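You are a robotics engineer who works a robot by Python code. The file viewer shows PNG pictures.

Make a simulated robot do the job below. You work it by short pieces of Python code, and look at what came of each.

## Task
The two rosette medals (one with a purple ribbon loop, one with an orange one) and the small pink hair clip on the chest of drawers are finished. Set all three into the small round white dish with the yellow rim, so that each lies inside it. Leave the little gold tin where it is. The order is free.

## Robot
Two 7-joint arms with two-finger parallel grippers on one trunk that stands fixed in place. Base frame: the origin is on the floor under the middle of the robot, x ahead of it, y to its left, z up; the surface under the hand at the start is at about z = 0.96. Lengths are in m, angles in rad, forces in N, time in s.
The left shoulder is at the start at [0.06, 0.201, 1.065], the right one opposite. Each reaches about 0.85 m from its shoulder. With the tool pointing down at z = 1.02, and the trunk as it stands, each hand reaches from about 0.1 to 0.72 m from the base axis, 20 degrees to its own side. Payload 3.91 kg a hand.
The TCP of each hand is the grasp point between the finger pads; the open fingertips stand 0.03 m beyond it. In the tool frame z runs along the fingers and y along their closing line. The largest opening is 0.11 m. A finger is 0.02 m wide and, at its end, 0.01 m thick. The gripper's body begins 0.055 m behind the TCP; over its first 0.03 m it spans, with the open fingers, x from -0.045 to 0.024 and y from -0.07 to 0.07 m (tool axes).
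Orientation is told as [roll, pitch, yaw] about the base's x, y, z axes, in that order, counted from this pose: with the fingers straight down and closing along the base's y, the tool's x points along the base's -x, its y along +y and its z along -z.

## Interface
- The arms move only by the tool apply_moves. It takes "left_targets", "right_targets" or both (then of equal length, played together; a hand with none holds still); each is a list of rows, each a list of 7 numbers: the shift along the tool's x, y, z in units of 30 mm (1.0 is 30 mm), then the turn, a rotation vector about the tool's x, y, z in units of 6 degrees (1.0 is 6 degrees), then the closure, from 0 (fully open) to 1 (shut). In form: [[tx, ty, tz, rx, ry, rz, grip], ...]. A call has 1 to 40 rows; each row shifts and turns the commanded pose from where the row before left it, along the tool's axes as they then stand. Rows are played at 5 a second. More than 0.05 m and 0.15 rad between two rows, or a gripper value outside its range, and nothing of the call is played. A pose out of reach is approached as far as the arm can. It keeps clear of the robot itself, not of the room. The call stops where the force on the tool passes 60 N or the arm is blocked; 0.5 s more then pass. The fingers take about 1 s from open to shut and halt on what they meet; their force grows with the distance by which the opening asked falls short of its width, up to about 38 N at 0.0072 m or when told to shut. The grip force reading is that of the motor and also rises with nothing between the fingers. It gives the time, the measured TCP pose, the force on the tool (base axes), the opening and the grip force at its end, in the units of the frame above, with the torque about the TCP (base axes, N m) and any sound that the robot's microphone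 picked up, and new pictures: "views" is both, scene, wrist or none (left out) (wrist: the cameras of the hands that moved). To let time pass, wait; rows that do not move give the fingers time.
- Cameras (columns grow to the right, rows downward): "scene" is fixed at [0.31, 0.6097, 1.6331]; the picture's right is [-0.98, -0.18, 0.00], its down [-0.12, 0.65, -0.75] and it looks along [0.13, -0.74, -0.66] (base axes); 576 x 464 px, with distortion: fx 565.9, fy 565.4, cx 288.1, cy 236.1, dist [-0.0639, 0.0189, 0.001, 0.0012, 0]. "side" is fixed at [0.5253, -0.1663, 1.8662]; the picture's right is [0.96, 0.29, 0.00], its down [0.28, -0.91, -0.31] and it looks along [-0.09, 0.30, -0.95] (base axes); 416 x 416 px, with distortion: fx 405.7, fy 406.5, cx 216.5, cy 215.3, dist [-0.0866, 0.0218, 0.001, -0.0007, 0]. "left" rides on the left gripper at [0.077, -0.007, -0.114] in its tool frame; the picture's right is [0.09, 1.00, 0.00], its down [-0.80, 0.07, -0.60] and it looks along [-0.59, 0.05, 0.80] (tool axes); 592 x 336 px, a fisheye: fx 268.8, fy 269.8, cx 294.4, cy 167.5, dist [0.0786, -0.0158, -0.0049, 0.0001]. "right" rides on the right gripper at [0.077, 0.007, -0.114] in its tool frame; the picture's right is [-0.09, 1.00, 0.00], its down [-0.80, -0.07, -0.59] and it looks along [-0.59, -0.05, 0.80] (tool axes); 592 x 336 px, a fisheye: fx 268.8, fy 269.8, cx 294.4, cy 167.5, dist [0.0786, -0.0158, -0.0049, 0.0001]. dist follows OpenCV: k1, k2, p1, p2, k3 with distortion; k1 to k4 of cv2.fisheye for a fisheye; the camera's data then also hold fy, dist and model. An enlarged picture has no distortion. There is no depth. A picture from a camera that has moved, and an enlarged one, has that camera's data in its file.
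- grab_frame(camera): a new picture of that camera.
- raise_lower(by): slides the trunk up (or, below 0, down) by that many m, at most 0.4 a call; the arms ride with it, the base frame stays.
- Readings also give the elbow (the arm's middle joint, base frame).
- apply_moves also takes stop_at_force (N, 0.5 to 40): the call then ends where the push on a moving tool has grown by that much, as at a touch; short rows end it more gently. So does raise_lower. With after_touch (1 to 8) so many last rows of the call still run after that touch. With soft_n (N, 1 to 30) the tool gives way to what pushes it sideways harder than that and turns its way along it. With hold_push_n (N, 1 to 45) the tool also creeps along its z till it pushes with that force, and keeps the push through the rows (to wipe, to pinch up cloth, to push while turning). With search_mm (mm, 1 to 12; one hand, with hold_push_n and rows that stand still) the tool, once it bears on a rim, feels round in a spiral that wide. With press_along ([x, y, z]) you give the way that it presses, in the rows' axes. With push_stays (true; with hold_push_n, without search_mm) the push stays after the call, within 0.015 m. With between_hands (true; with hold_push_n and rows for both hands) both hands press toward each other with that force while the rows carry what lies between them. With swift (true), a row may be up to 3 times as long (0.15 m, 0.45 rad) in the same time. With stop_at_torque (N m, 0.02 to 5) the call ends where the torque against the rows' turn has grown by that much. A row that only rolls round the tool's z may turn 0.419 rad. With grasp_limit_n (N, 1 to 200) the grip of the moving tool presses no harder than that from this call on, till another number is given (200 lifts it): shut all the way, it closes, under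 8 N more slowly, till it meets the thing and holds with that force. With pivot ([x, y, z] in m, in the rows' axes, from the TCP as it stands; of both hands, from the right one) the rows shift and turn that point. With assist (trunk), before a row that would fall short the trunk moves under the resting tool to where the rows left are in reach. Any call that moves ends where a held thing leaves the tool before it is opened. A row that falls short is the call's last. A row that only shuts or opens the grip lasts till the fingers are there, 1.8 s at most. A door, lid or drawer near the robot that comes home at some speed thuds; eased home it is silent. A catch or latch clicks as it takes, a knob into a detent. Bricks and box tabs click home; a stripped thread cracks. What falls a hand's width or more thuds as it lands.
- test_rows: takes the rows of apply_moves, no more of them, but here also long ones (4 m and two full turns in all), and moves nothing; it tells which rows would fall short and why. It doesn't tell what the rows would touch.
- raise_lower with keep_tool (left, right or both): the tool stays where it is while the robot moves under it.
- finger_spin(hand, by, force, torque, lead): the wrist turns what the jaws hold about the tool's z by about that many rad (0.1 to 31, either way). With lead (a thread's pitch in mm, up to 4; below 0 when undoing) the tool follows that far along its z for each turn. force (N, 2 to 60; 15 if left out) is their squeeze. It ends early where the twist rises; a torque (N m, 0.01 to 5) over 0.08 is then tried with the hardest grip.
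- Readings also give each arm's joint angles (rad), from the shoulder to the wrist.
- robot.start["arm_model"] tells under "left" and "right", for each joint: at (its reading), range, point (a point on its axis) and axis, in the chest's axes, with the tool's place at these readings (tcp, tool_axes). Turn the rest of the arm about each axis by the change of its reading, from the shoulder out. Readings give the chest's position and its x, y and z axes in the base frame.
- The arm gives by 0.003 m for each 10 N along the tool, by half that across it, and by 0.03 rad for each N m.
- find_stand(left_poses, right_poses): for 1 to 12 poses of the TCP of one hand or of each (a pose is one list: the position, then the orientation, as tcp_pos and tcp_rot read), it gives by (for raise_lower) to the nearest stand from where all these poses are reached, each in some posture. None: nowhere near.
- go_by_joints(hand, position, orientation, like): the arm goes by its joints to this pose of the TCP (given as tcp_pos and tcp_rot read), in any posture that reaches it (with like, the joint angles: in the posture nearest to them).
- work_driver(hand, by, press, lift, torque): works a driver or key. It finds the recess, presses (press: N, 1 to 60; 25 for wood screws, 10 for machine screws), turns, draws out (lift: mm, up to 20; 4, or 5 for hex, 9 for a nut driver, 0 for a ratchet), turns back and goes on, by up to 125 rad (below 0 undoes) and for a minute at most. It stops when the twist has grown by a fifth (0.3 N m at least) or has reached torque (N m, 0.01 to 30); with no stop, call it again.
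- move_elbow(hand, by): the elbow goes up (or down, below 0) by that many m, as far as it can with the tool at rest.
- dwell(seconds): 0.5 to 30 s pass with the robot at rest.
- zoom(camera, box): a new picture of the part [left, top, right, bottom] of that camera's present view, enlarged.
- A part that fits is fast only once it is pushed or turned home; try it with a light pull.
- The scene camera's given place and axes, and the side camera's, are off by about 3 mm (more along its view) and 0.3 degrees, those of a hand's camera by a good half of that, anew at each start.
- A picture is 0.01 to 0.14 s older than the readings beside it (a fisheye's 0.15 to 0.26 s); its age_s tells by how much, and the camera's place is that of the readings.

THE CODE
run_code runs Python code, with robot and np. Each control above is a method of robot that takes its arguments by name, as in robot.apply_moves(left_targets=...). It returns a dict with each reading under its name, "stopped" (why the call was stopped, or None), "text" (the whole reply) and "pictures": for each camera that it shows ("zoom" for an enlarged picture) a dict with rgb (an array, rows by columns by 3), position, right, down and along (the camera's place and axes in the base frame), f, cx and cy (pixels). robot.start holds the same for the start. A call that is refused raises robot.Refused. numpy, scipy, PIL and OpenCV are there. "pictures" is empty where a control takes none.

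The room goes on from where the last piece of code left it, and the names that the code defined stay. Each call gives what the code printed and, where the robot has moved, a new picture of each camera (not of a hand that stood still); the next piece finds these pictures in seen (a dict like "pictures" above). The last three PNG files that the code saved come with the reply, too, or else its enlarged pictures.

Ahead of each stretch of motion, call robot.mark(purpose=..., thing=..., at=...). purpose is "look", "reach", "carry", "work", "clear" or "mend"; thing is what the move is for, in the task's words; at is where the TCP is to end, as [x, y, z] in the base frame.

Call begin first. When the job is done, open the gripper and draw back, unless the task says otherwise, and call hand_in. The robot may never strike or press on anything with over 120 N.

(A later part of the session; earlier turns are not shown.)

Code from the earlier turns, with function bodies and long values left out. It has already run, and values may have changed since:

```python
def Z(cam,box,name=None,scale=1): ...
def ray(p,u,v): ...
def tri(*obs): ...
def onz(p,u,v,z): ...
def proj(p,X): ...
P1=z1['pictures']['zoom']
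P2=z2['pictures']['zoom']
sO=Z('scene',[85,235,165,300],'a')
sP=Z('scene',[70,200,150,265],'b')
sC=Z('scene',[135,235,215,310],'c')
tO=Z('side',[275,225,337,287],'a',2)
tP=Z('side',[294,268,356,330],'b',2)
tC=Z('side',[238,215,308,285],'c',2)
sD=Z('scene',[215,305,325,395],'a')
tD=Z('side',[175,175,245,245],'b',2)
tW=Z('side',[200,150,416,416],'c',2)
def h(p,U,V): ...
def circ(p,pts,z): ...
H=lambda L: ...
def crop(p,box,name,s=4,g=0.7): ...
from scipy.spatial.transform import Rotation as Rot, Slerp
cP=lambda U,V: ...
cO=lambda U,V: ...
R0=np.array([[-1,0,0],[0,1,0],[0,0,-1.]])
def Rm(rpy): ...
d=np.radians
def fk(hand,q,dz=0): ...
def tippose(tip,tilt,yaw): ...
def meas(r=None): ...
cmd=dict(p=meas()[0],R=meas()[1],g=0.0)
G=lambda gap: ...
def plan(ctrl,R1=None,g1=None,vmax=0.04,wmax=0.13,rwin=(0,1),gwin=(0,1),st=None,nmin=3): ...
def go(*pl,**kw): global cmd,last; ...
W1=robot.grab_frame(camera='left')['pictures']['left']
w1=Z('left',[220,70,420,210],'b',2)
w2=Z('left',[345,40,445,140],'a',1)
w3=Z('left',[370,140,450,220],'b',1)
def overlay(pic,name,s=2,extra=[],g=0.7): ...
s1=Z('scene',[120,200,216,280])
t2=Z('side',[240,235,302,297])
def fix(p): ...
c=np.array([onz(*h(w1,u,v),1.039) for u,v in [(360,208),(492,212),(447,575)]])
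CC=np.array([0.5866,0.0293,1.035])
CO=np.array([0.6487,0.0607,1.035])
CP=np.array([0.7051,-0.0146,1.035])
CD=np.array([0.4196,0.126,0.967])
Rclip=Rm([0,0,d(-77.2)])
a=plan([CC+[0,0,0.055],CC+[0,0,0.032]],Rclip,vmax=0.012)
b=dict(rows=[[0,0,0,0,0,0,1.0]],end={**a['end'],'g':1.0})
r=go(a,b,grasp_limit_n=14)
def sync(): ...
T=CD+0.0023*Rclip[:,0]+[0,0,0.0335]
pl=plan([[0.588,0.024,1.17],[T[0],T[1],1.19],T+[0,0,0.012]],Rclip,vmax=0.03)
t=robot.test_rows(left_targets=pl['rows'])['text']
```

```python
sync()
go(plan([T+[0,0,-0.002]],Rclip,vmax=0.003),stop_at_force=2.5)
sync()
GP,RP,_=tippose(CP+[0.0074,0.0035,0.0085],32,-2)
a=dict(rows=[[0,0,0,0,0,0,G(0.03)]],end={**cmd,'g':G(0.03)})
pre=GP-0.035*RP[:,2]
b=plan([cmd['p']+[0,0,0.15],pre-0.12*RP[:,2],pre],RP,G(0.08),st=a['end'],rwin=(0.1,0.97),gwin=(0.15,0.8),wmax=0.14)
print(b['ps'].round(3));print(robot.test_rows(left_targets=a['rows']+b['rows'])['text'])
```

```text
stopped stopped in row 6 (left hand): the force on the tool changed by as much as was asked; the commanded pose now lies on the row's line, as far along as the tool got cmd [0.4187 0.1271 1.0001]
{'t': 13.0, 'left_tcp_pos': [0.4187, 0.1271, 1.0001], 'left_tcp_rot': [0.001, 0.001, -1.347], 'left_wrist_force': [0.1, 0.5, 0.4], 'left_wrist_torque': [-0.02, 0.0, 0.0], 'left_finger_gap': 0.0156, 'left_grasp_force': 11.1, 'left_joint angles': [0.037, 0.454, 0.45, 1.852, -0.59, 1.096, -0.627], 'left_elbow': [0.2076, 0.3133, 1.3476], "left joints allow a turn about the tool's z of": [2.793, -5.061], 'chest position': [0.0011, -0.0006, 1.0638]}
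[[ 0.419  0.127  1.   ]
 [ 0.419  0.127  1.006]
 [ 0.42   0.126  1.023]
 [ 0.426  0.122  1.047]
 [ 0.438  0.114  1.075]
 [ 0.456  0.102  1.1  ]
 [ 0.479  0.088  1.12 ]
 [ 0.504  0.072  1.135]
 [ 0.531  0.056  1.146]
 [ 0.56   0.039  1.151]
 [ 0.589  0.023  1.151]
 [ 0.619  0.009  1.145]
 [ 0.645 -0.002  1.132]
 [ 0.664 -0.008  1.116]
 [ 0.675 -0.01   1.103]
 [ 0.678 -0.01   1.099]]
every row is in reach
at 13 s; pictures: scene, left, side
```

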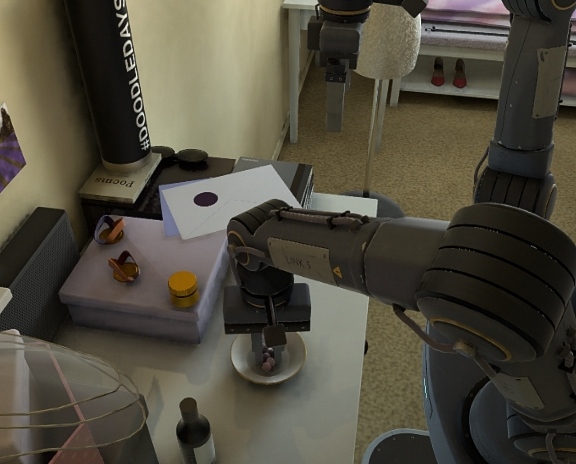

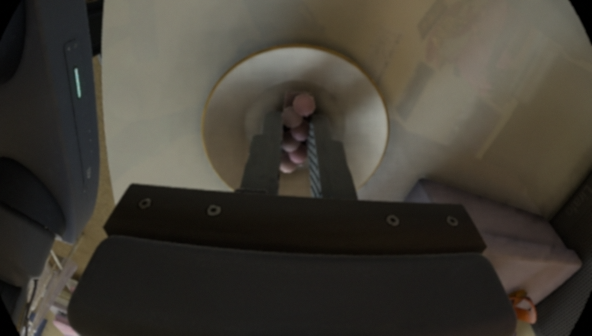

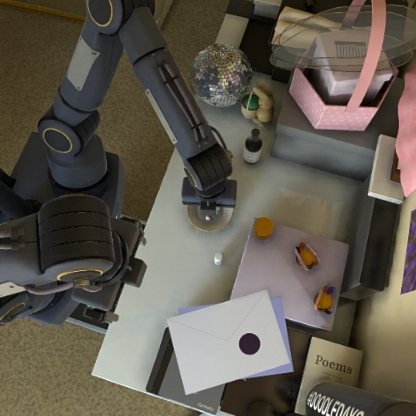

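```python
robot.mark(purpose='clear',thing='small pink hair clip',at=cmd['p'].round(4).tolist())
go(a)
robot.mark(purpose='reach',thing='rosette medal with the purple ribbon loop',at=GP.round(4).tolist())
go(b)
w4=fix(Z('left',[190,40,400,200]));overlay(w4,'a',2,[CP+[0,0,0.006]])
s4=fix(Z('scene',[65,180,161,260]));overlay(s4,'b',1)
t4=fix(Z('side',[175,175,245,245],'c',1))
```

```text
stopped None cmd [0.4187 0.1271 1.0001]
{'t': 14.2, 'left_tcp_pos': [0.42, 0.1285, 0.9992], 'left_tcp_rot': [0.001, 0.001, -1.347], 'left_wrist_force': [0.6, 0.2, -0.5], 'left_mean force': [-0.11, -0.1, 0.18], 'left_wrist_torque': [0.02, 0.04, 0.0], 'left_finger_gap': 0.0302, 'left_grasp_force': 0.0, 'left_joint angles': [0.037, 0.456, 0.45, 1.852, -0.592, 1.096, -0.627], 'left_elbow': [0.2079, 0.3094, 1.3462], "left joints allow a turn about the tool's z of": [2.793, -5.061], 'chest position': [0.0011, -0.0006, 1.0638]}
stopped None cmd [ 0.6781 -0.0099  1.0986]
{'t': 17.7, 'left_tcp_pos': [0.6799, -0.01, 1.0991], 'left_tcp_rot': [0.008, -0.558, -0.037], 'left_wrist_force': [0.0, -1.2, 0.0], 'left_wrist_torque': [0.03, 0.02, -0.01], 'left_finger_gap': 0.0802, 'left_grasp_force': 0.1, 'left_joint angles': [-0.426, 0.935, 0.133, 0.885, -0.737, 1.049, 0.639], 'left_elbow': [0.3099, 0.1661, 1.288], "left joints allow a turn about the tool's z of": [3.665, -2.793], 'chest position': [0.0016, -0.0012, 1.0638]}
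a [[250.0, 568.0], [160.0, 560.0], [176.0, 714.0], [259.0, 721.0]]
a [[946.0, 624.0], [1031.0, 631.0], [986.0, 775.0], [907.0, 769.0]]
b [[377.0, 166.0], [392.0, 145.0], [329.0, 108.0], [314.0, 128.0]]
b [[250.0, 348.0], [233.0, 373.0], [164.0, 333.0], [182.0, 309.0]]
at 18 s; pictures: scene, left, side, a.png, b.png, c.png
```

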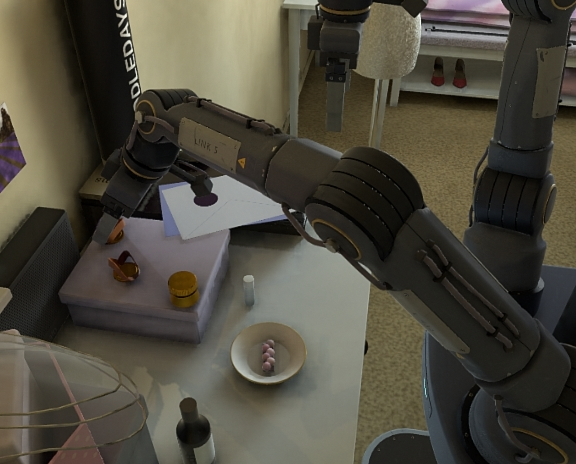

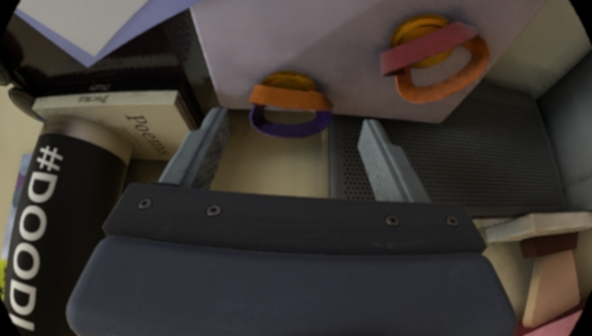

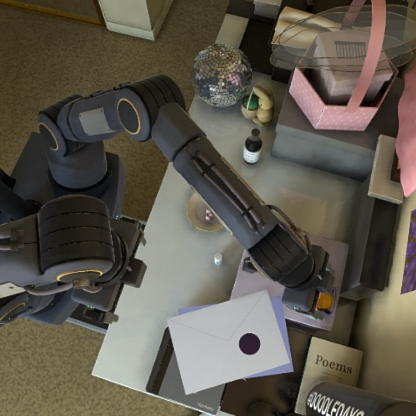

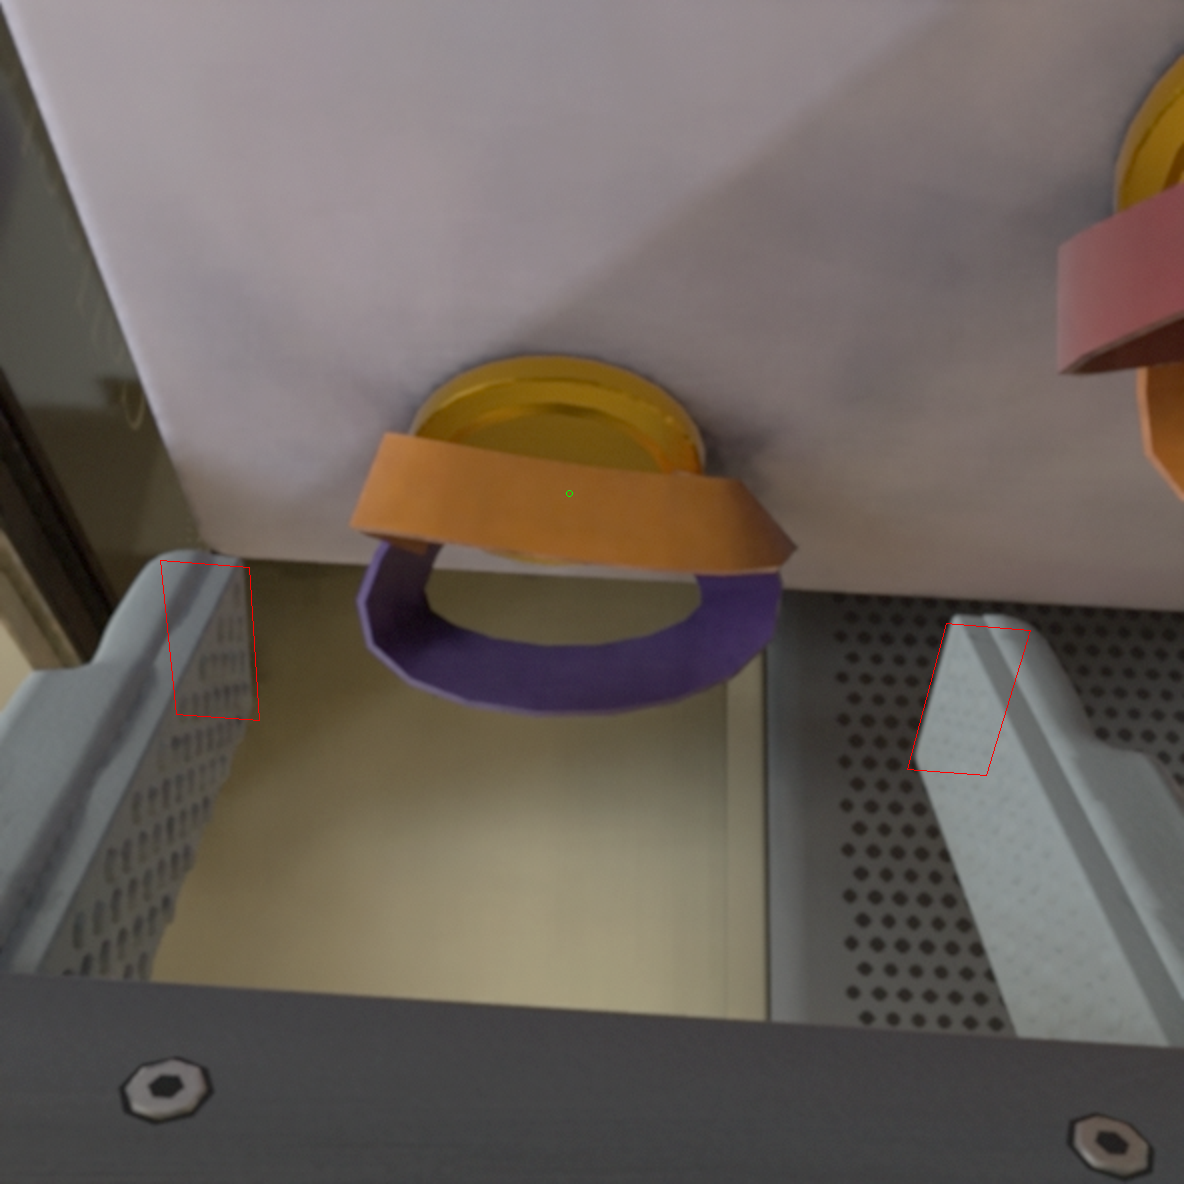

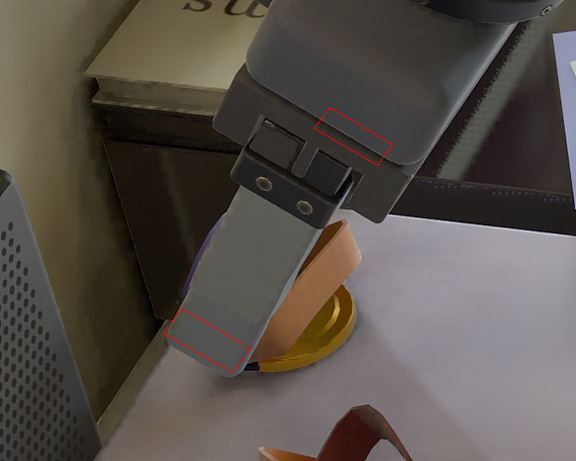

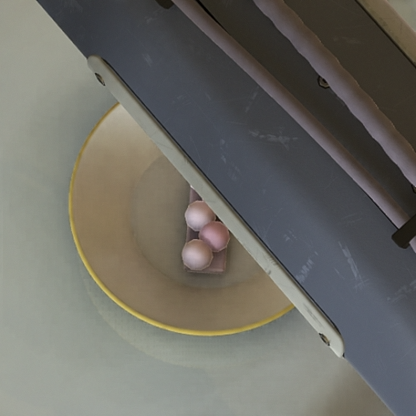

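```python
def rel(C,*o):
    X,e=tri(*o);return ((X-C)*1000).round(1),e
print('orange narrow',rel(CP,h(w4,797,548),h(tP,425,227),(w3,333,207)))
print('orange wide',rel(CP,h(w4,351,524),h(tP,330,570)),rel(CP,h(w4,351,524),cP(870,192)))
print('purple wide',rel(CP,h(w4,358,600),h(tP,450,617),cP(440,115)))
print('purple wide2',rel(CP,h(w4,367,648),h(tP,485,614),cP(348,117)))
print('purple narrow',rel(CP,h(w4,782,600),h(tP,541,255),(w3,408,215)))
print('purple narrow2',rel(CP,h(w4,775,630),h(tP,557,290),(w3,455,255)))
print('orange lower',rel(CP,h(w4,385,434),h(tP,273,530),cP(955,380)))
for z in (1.036,1.038,1.04):print(circ(tP,H([(266,430),(526,445),(320,328),(470,553)]),z),circ(w4,H([(412,435),(705,465),(555,563),(555,375)]),z))
w5=fix(Z('left',[365,0,505,120],'a',2))
s5=fix(Z('scene',[215,305,325,395],'b',1))
```

```text
orange narrow (array([-4.6, 30.7, 15.6]), [0.001, 0.0006, 0.0006])
orange wide (array([ -9.4, -25.5,  20.1]), [0.0011, 0.0011]) (array([-10.1, -26.4,  19.8]), [0.0002, 0.0002])
purple wide (array([ 12.2, -26.9,  19.4]), [0.0026, 0.0025, 0.0042])
purple wide2 (array([ 16.8, -25.1,  22.2]), [0.0022, 0.0027, 0.0034])
purple narrow (array([12.1, 31.4, 11.7]), [0.0012, 0.0022, 0.0028])
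purple narrow2 (array([16.4, 29.1, 14.6]), [0.0014, 0.0013, 0.0005])
orange lower (array([-16.5, -21. ,  11.4]), [0.0016, 0.0011, 0.0007])
(array([ 0.7057, -0.0137]), np.float64(0.0201), np.float64(0.0001)) (array([ 0.7087, -0.0165]), np.float64(0.0204), np.float64(0.0001))
(array([ 0.7053, -0.0141]), np.float64(0.02), np.float64(0.0001)) (array([ 0.706 , -0.0165]), np.float64(0.0201), np.float64(0.0002))
(array([ 0.7048, -0.0144]), np.float64(0.0199), np.float64(0.0001)) (array([ 0.7035, -0.0164]), np.float64(0.0197), np.float64(0.0001))
at 18 s; pictures: a.png, b.png
```

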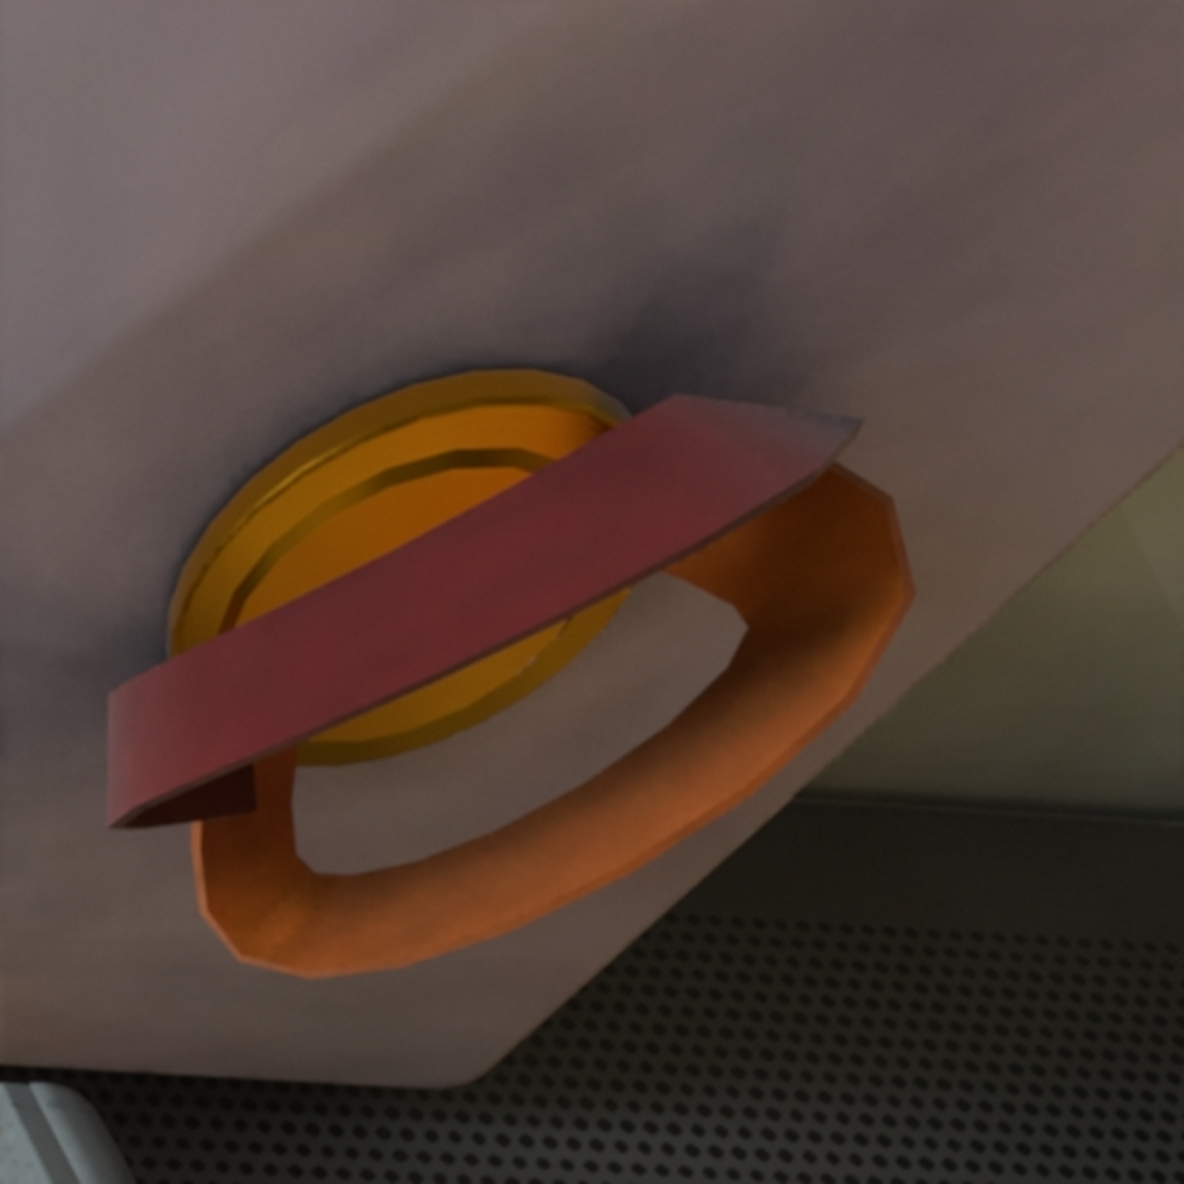

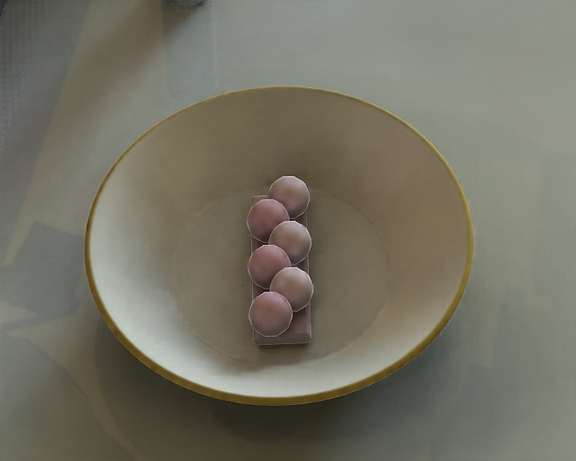

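```python
sync()
GP,RP,_=tippose(CP+[0.008,0.002,0.008],32,-1.5)
robot.mark(purpose='reach',thing='rosette medal with the purple ribbon loop',at=GP.round(4).tolist())
a=plan([GP],RP,vmax=0.011)
b=dict(rows=[[0,0,0,0,0,0,1.0]],end={**a['end'],'g':1.0})
go(a,b,grasp_limit_n=12)
w6=fix(Z('left',[190,40,400,200]));overlay(w6,'a',2)
s6=fix(Z('scene',[65,190,161,270]));overlay(s6,'b',1)
t6=fix(Z('side',[294,268,356,330]));overlay(t6,'c',2)
```

```text
stopped None cmd [ 0.6972 -0.0122  1.0684]
{'t': 21.2, 'left_tcp_pos': [0.696, -0.011, 1.0671], 'left_tcp_rot': [-0.008, -0.559, -0.023], 'left_wrist_force': [-0.2, 0.1, 2.2], 'left_wrist_torque': [0.06, -0.03, -0.01], 'left_finger_gap': 0.0571, 'left_grasp_force': 9.8, 'left_joint angles': [-0.394, 1.007, 0.154, 0.848, -0.764, 1.005, 0.653], 'left_elbow': [0.3264, 0.1583, 1.2713], "left joints allow a turn about the tool's z of": [3.665, -2.793], 'chest position': [0.0015, -0.0011, 1.0638]}
a [[351.0, 551.0], [262.0, 544.0], [271.0, 700.0], [354.0, 706.0]]
a [[853.0, 592.0], [939.0, 599.0], [900.0, 747.0], [820.0, 741.0]]
b [[329.0, 210.0], [344.0, 188.0], [282.0, 152.0], [266.0, 174.0]]
b [[241.0, 342.0], [225.0, 366.0], [158.0, 329.0], [175.0, 305.0]]
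c [[341.0, 599.0], [326.0, 662.0], [452.0, 693.0], [467.0, 629.0]]
c [[428.0, 245.0], [443.0, 184.0], [567.0, 208.0], [553.0, 269.0]]
at 21 s; pictures: scene, left, side, a.png, b.png, c.png
```

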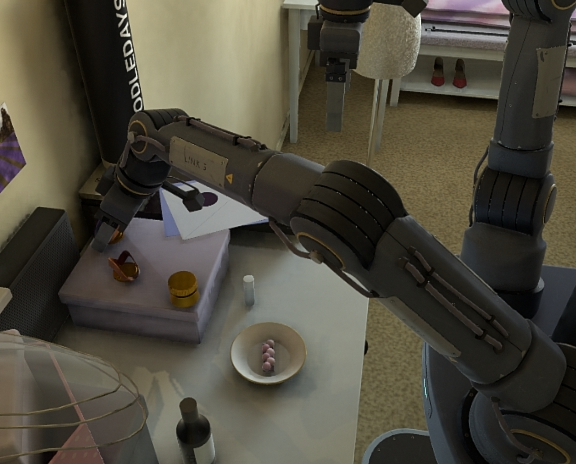

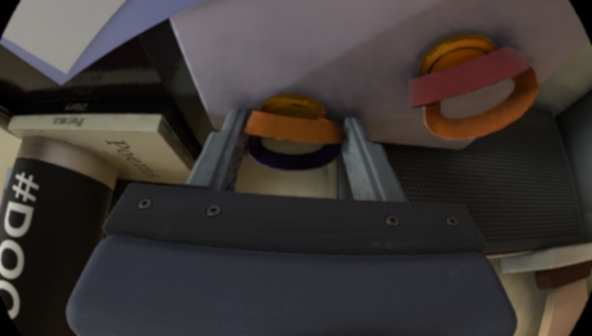

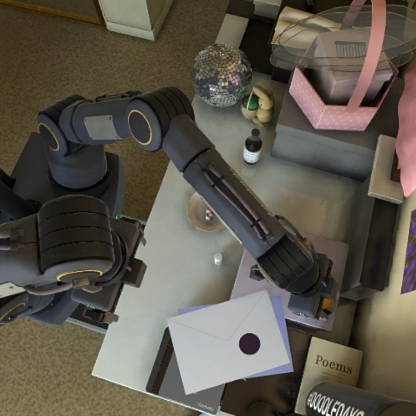

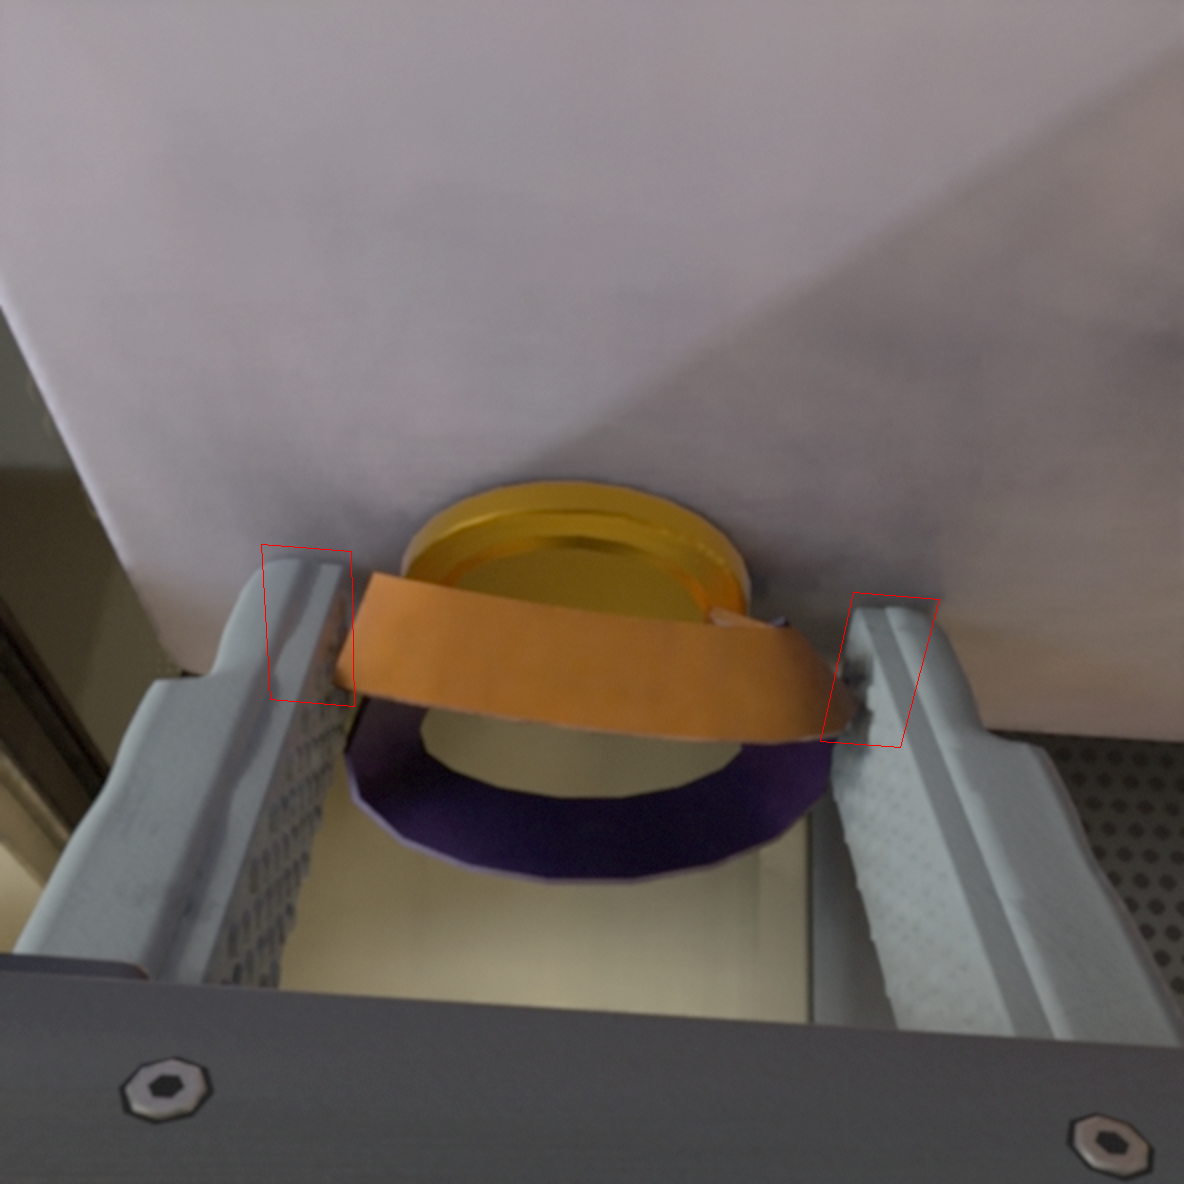

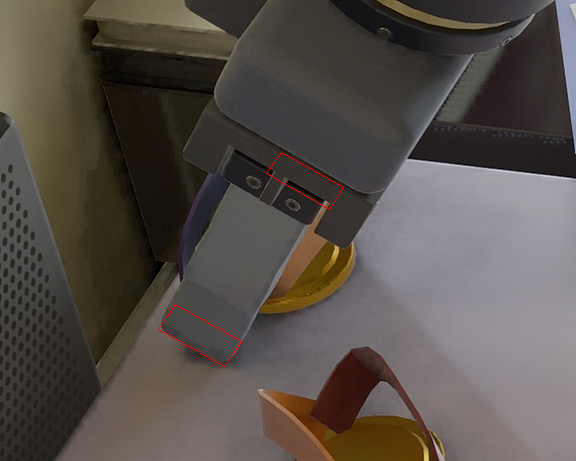

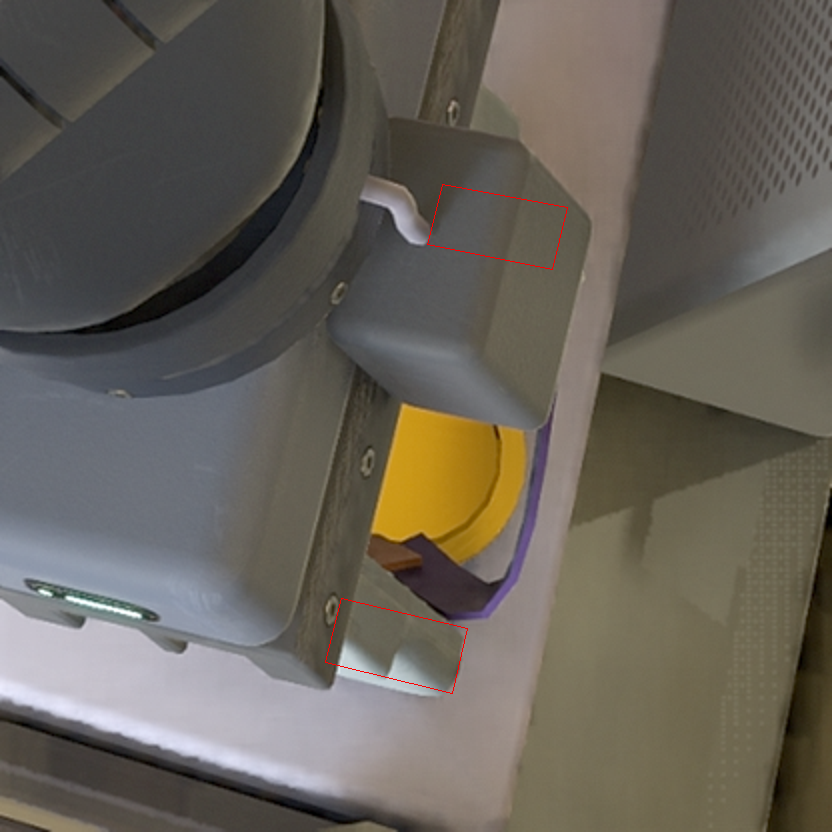

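```python
pm,Rg=meas();pg=(pm+GP)/2
cmd['p']=pg;cmd['R']=Rg
Rz=lambda a:Rot.from_euler('z',d(a)).as_matrix();Ry=lambda a:Rot.from_euler('y',d(a)).as_matrix()
Q=Rz(12.8)@Ry(16)@Rz(1.5)
TP=CD+Rz(12.8)@[-0.0295,-0.0025,0.013]+Q@(pg-CP);RTP=Q@RP
print(TP,Rot.from_matrix(RTP@R0.T).as_euler('xyz'))
pl=plan([pg+[-0.012,0,0.13],[TP[0]+0.02,TP[1]-0.01,1.21],TP+[0,0,0.012]],RTP,vmax=0.034,rwin=(0.2,0.85))
print(pl['ps'].round(3));t=robot.test_rows(left_targets=pl['rows'])['text'];print(t)
if 'every row' in t:
    robot.mark(purpose='carry',thing='rosette medal with the purple ribbon loop',at=TP.round(4).tolist())
    go(pl)
    w7=fix(Z('left',[190,40,400,200]));overlay(w7,'a',2)
    s7=fix(Z('scene',[215,305,325,395]));overlay(s7,'b',2)
    t7=fix(Z('side',[175,175,245,245]));overlay(t7,'c',2)
```

```text
[0.39154332 0.11991758 1.01386397] [ 0.         -0.27925268  0.22340214]
[[ 0.697 -0.012  1.068]
 [ 0.696 -0.012  1.073]
 [ 0.693 -0.011  1.087]
 [ 0.683 -0.007  1.108]
 [ 0.664  0.     1.13 ]
 [ 0.638  0.011  1.147]
 [ 0.609  0.024  1.158]
 [ 0.578  0.037  1.164]
 [ 0.548  0.05   1.165]
 [ 0.517  0.064  1.161]
 [ 0.487  0.077  1.152]
 [ 0.459  0.089  1.138]
 [ 0.435  0.1    1.118]
 [ 0.415  0.109  1.094]
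 [ 0.402  0.115  1.068]
 [ 0.395  0.118  1.046]
 [ 0.392  0.12   1.031]
 [ 0.392  0.12   1.026]]
every row is in reach
stopped None cmd [0.3915 0.1199 1.0259]
{'t': 25.0, 'left_tcp_pos': [0.3917, 0.1215, 1.025], 'left_tcp_rot': [0.0, -0.28, 0.223], 'left_wrist_force': [-0.1, 0.3, -0.4], 'left_wrist_torque': [-0.01, 0.05, -0.01], 'left_finger_gap': 0.0571, 'left_grasp_force': 9.6, 'left_joint angles': [-0.408, 0.241, 0.08, 2.077, -0.681, 0.881, 1.115], 'left_elbow': [0.1353, 0.2855, 1.3831], "left joints allow a turn about the tool's z of": [4.363, -1.92], 'chest position': [0.0017, 0.0012, 1.064]}
a [[364.0, 567.0], [275.0, 560.0], [283.0, 713.0], [366.0, 719.0]]
a [[859.0, 606.0], [943.0, 613.0], [905.0, 759.0], [826.0, 753.0]]
b [[764.0, 272.0], [761.0, 217.0], [626.0, 197.0], [628.0, 251.0]]
b [[784.0, 604.0], [787.0, 666.0], [643.0, 647.0], [640.0, 584.0]]
c [[251.0, 505.0], [246.0, 555.0], [346.0, 553.0], [350.0, 503.0]]
c [[276.0, 226.0], [281.0, 179.0], [378.0, 175.0], [374.0, 223.0]]
at 25 s; pictures: scene, left, side, a.png, b.png, c.png
```

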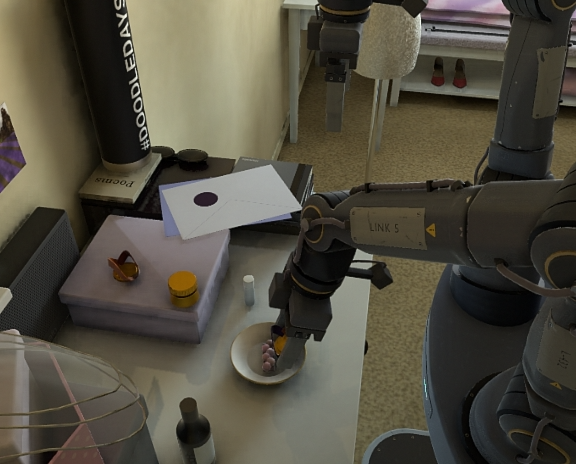

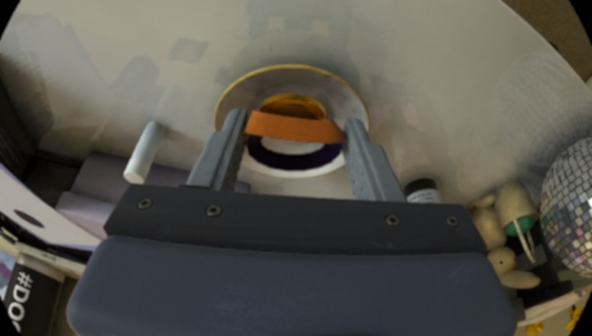

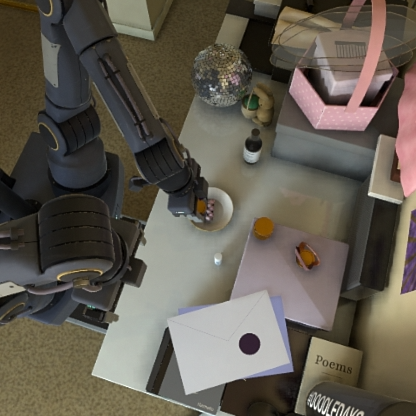

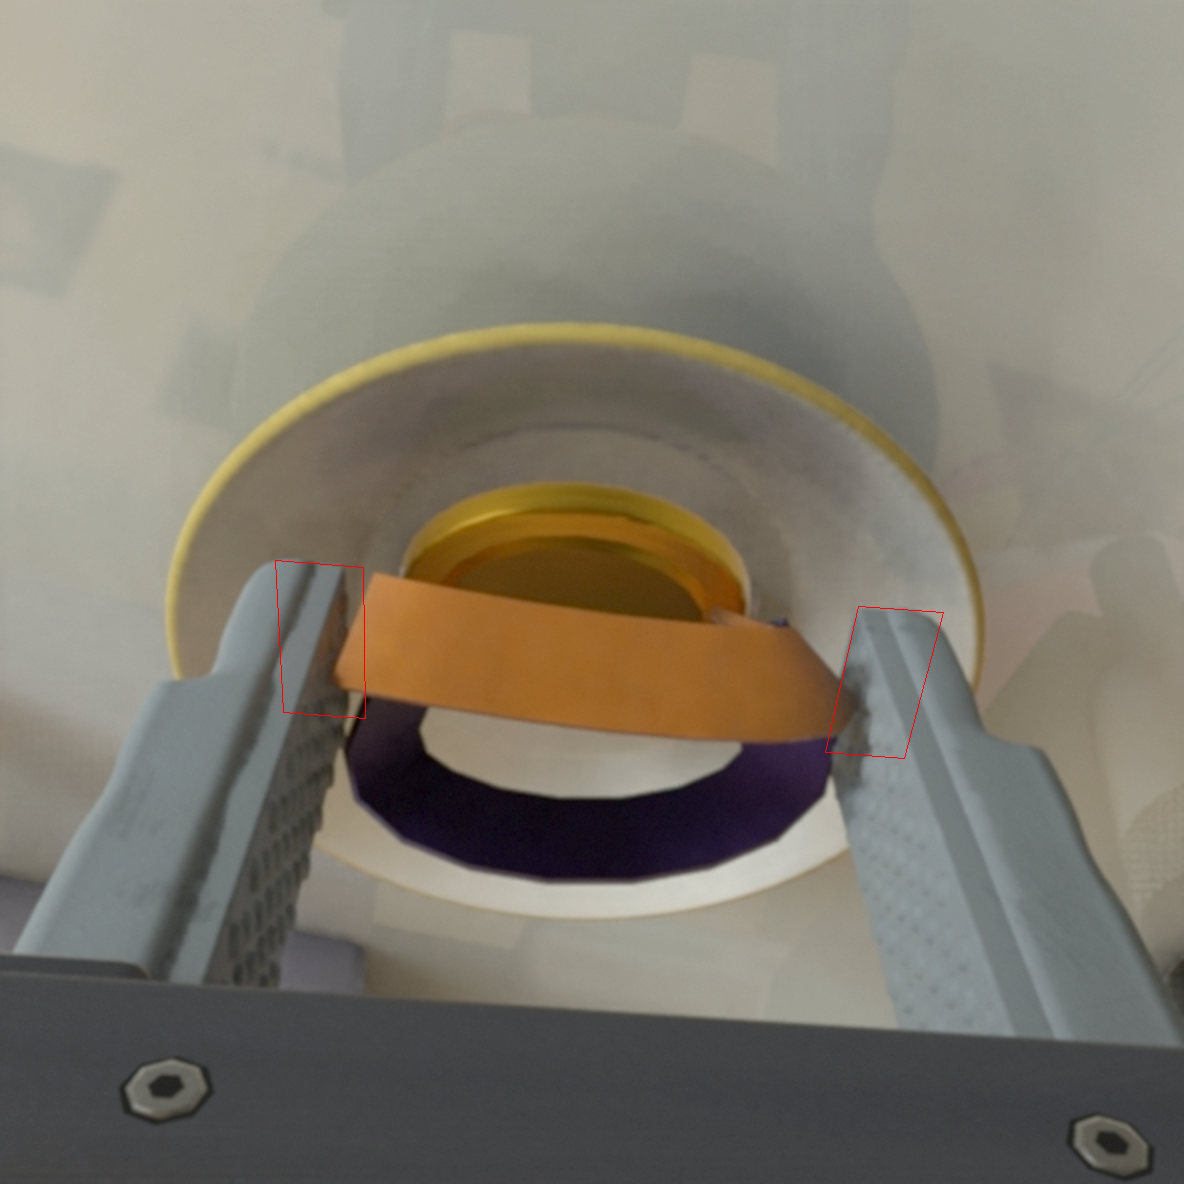

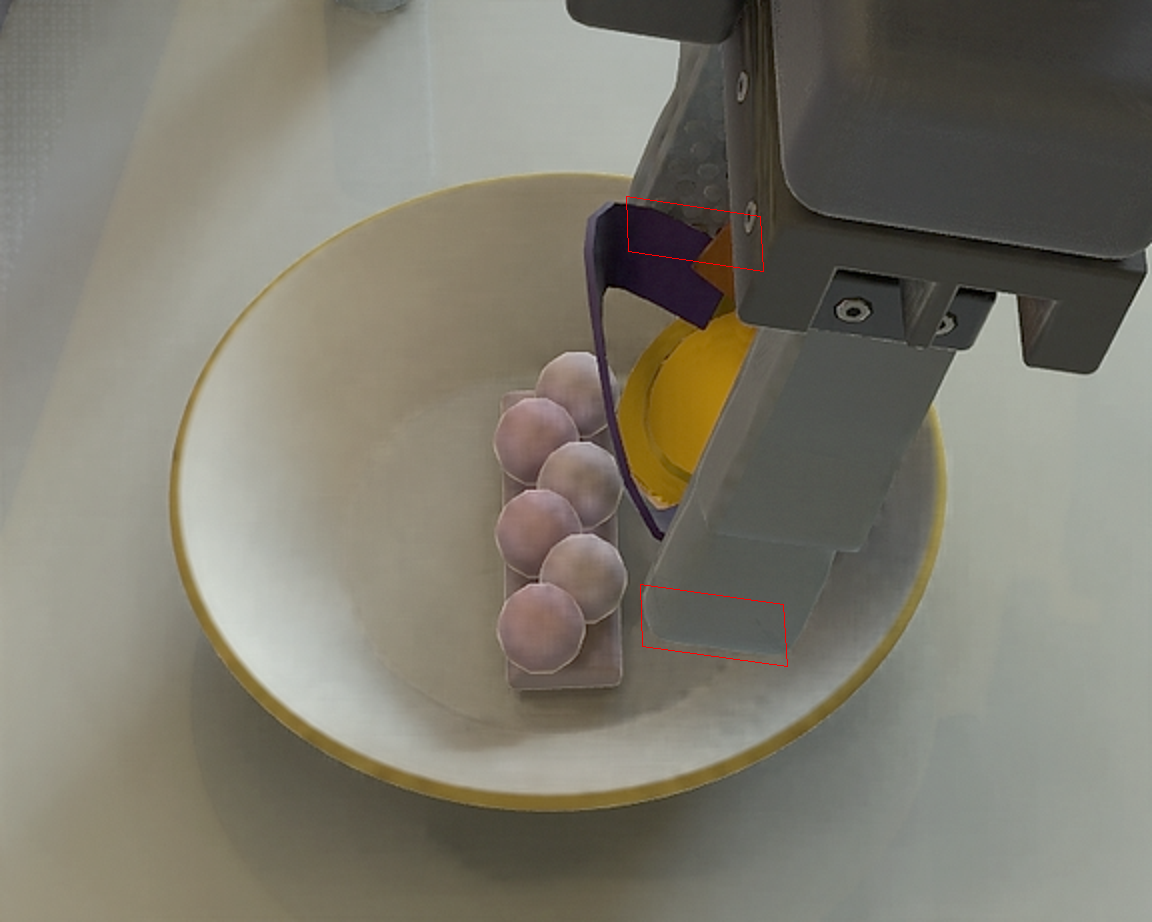

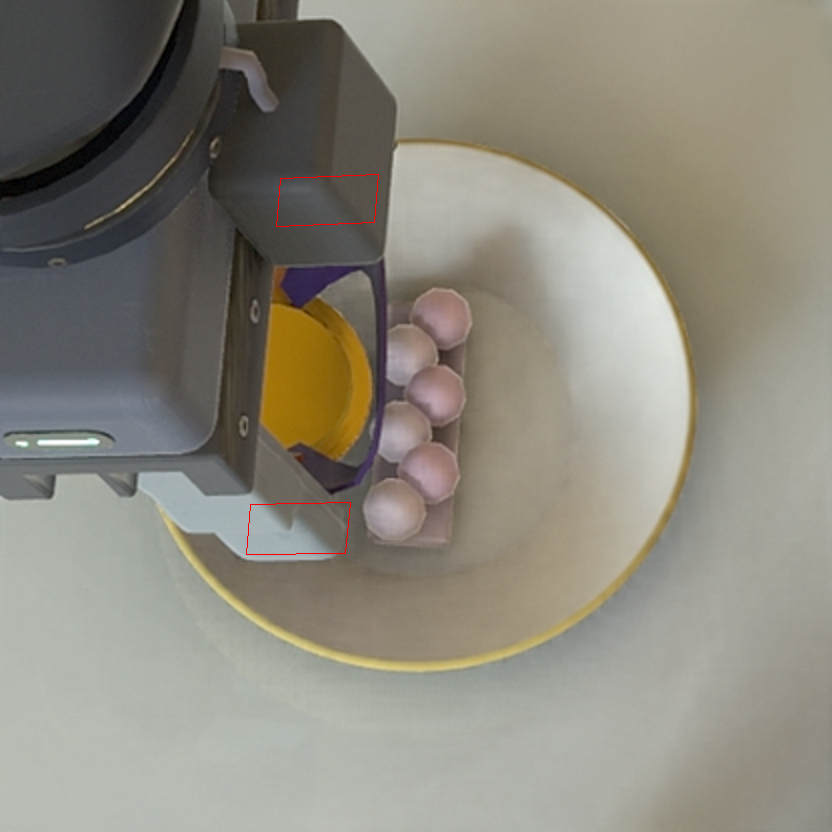

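```python
DC=lambda X:(Rz(12.8).T@(np.array(X)-CD)*1000).round(1)
for s,t in [((577,394),(395,508)),((580,486),(401,431)),((583,577),(407,354)),((537,440),(428,472)),((541,628),(441,318))]:
    X,e=tri(h(s7,*s),h(t7,*t));print('ball',DC(X),e)
X,e=tri(h(s7,616,420),h(t7,371,382));print('disc edge',DC(X),e)
X,e=tri(h(s7,706,328),h(t7,300,443));print('ribbon foot',DC(X),e)
p,R=meas();print([DC(p+R@[x,y,0.03]) for x in(-.01,.01) for y in (-.0385,.0385)])
```

```text
ball [ -2.7 -19.8   9.1] [0.0002, 0.0002]
ball [-2.7 -3.9  8.8] [0.0002, 0.0002]
ball [-2.8 12.   9.2] [0.0001, 0.0001]
ball [  3.2 -12.    9. ] [0.0002, 0.0002]
ball [ 3.2 20.1  9. ] [0.0001, 0.0001]
disc edge [-8.3 -0.7 27.4] [0.0004, 0.0004]
ribbon foot [-21.  -14.6  29.3] [0.0001, 0.0001]
[array([-10.3, -36.7,  31.9]), array([-10.3,  40.3,  31.9]), array([-29.5, -36.7,  26.4]), array([-29.5,  40.3,  26.4])]
at 25 s; pictures: none, as the robot has not moved
```

```python
sync()
go(plan([cmd['p']+Rz(12.8)@[-0.0014,-0.0008,-0.012]],vmax=0.004),stop_at_force=2.5)
s7=fix(Z('scene',[215,305,325,395]));overlay(s7,'b',2)
w7=fix(Z('left',[190,40,400,200]));overlay(w7,'a',1)
for nm,o in [('red narrow',(h(w5,862,420),h(tO,276,285),(w2,120,183))),('orange narrow',(h(w5,892,497),h(tO,330,243))),('orange narrow2',(h(w5,915,592),h(tO,362,222),cO(740,930))),('red wide',(h(w5,108,826),h(tO,465,595),(w2,230,566))),('orange wide',(h(w5,200,912),h(tO,580,531),(w2,418,484))),('orange wide2',(h(w5,238,962),h(tO,603,498),(w2,434,455)))]:
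    X,e=tri(*o);print(nm,(Rz(51).T@(X-CO)*1000).round(1),e)
```

```text
stopped stopped in row 4 (left hand): the force on the tool changed by as much as was asked; the commanded pose now lies on the row's line, as far along as the tool got cmd [0.3885 0.12   1.0143]
{'t': 26.6, 'left_tcp_pos': [0.3885, 0.12, 1.0143], 'left_tcp_rot': [0.002, -0.278, 0.22], 'left_wrist_force': [0.5, -0.3, 0.3], 'left_wrist_torque': [0.0, 0.0, 0.03], 'left_finger_gap': 0.0571, 'left_grasp_force': 9.9, 'left_joint angles': [-0.41, 0.257, 0.073, 2.1, -0.7, 0.852, 1.141], 'left_elbow': [0.1394, 0.2818, 1.3839], "left joints allow a turn about the tool's z of": [4.363, -1.92], 'chest position': [0.0018, 0.0012, 1.064]}
b [[789.0, 315.0], [785.0, 261.0], [652.0, 241.0], [654.0, 295.0]]
b [[809.0, 646.0], [812.0, 708.0], [669.0, 689.0], [667.0, 627.0]]
a [[180.0, 272.0], [135.0, 268.0], [139.0, 346.0], [181.0, 349.0]]
a [[430.0, 292.0], [473.0, 296.0], [454.0, 370.0], [414.0, 367.0]]
red narrow [-4.  30.7 14.3] [0.0005, 0.0003, 0.0002]
orange narrow [ 7.8 31.2 12.2] [0.0007, 0.0007]
orange narrow2 [10.6 31.6 17.9] [0.0021, 0.0017, 0.0036]
red wide [-12.5 -25.3  21.1] [0.001, 0.0009, 0.0002]
orange wide [ 12.4 -28.3  16.4] [0.0015, 0.0026, 0.0031]
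orange wide2 [ 16.6 -25.7  19.8] [0.0024, 0.0016, 0.0018]
at 27 s; pictures: scene, left, side, b.png, a.png
```

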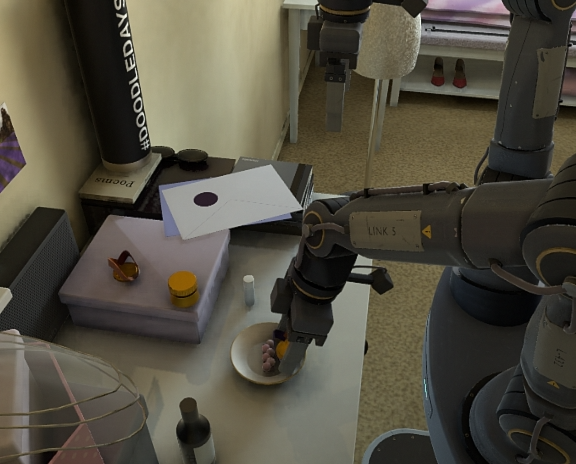

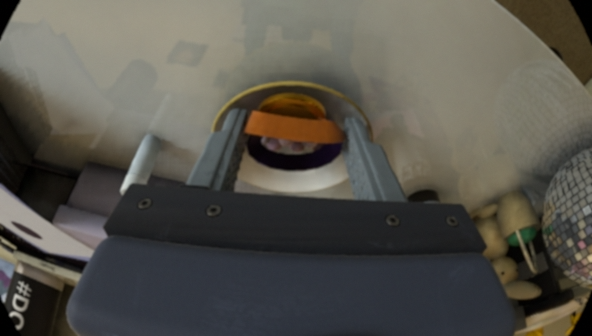

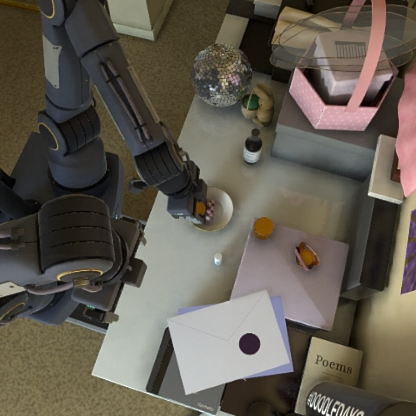

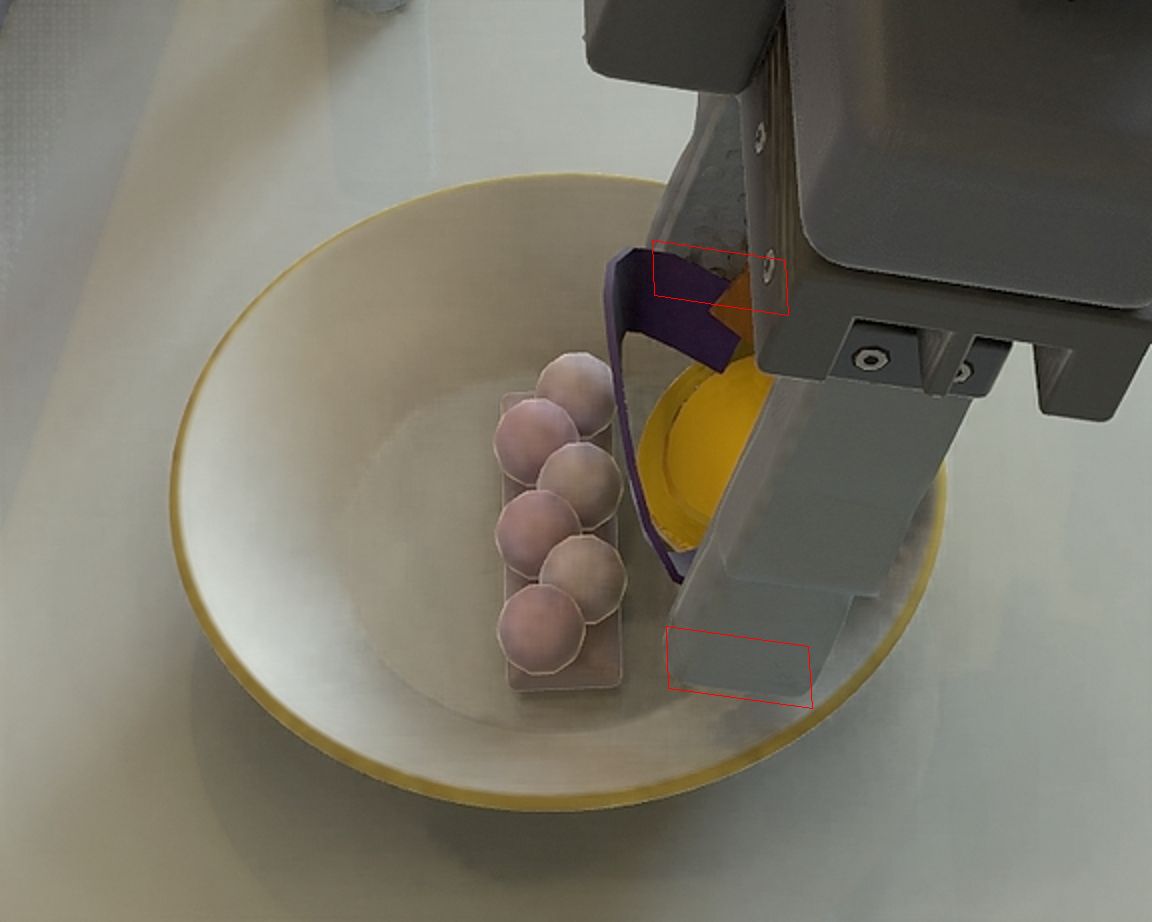

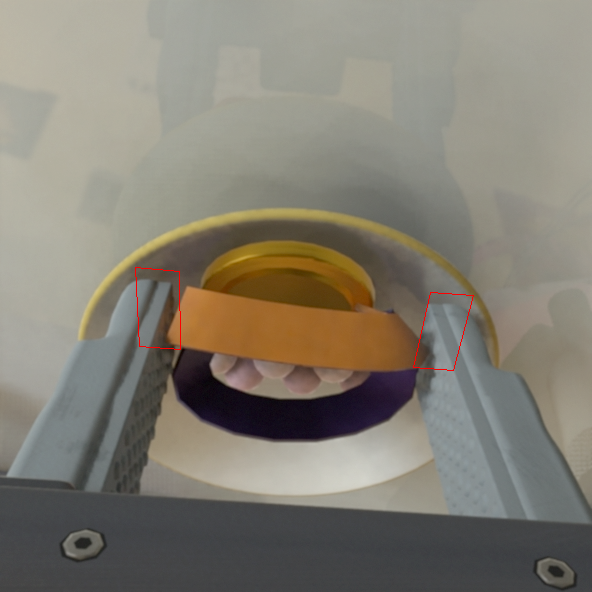

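```python
sync()
robot.mark(purpose='clear',thing='rosette medal with the purple ribbon loop',at=(cmd['p']+[0,0,0.0015]).round(4).tolist())
up=cmd['R'].T@[0,0,0.0015]/0.03
a=dict(rows=[[*map(float,up),0,0,0,G(0.063)],[0,0,0,0,0,0,G(0.063)]],end={**cmd,'p':cmd['p']+[0,0,0.0015],'g':G(0.063)})
go(a)
s7=fix(Z('scene',[215,305,325,395]));overlay(s7,'b',2)
w7=fix(Z('left',[190,40,400,200]));overlay(w7,'a',1)
sync()
GO,RO,_=tippose(CO+Rz(47)@[0.0055,0.0025,0.007],20,47)
pre=GO-0.035*RO[:,2]
b=plan([cmd['p']+[-0.005,0,0.15],pre+[-0.07,0.02,0.085],pre],RO,G(0.078),rwin=(0.15,0.95),gwin=(0.1,0.6),vmax=0.035)
print(b['ps'].round(3));print(robot.test_rows(left_targets=b['rows'])['text'])
```

```text
stopped None cmd [0.3885 0.12   1.0158]
{'t': 27.5, 'left_tcp_pos': [0.3894, 0.1199, 1.0153], 'left_tcp_rot': [0.002, -0.278, 0.22], 'left_wrist_force': [0.7, -1.1, -0.3], 'left_wrist_torque': [0.01, 0.0, 0.01], 'left_finger_gap': 0.0629, 'left_grasp_force': 0.1, 'left_joint angles': [-0.408, 0.257, 0.073, 2.094, -0.696, 0.855, 1.136], 'left_elbow': [0.1392, 0.2814, 1.3814], "left joints allow a turn about the tool's z of": [4.363, -1.92], 'chest position': [0.0018, 0.0012, 1.064]}
b [[782.0, 293.0], [779.0, 239.0], [645.0, 219.0], [647.0, 273.0]]
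b [[803.0, 658.0], [807.0, 720.0], [663.0, 701.0], [661.0, 639.0]]
a [[167.0, 277.0], [122.0, 273.0], [127.0, 351.0], [169.0, 354.0]]
a [[443.0, 300.0], [486.0, 303.0], [465.0, 377.0], [425.0, 374.0]]
[[0.389 0.12  1.015]
 [0.389 0.12  1.022]
 [0.391 0.119 1.042]
 [0.397 0.117 1.07 ]
 [0.412 0.113 1.1  ]
 [0.436 0.106 1.124]
 [0.465 0.098 1.141]
 [0.496 0.089 1.15 ]
 [0.53  0.08  1.152]
 [0.562 0.071 1.147]
 [0.593 0.062 1.136]
 [0.617 0.055 1.121]
 [0.631 0.051 1.108]
 [0.635 0.05  1.103]]
every row is in reach
at 28 s; pictures: scene, left, side, b.png, a.png
```

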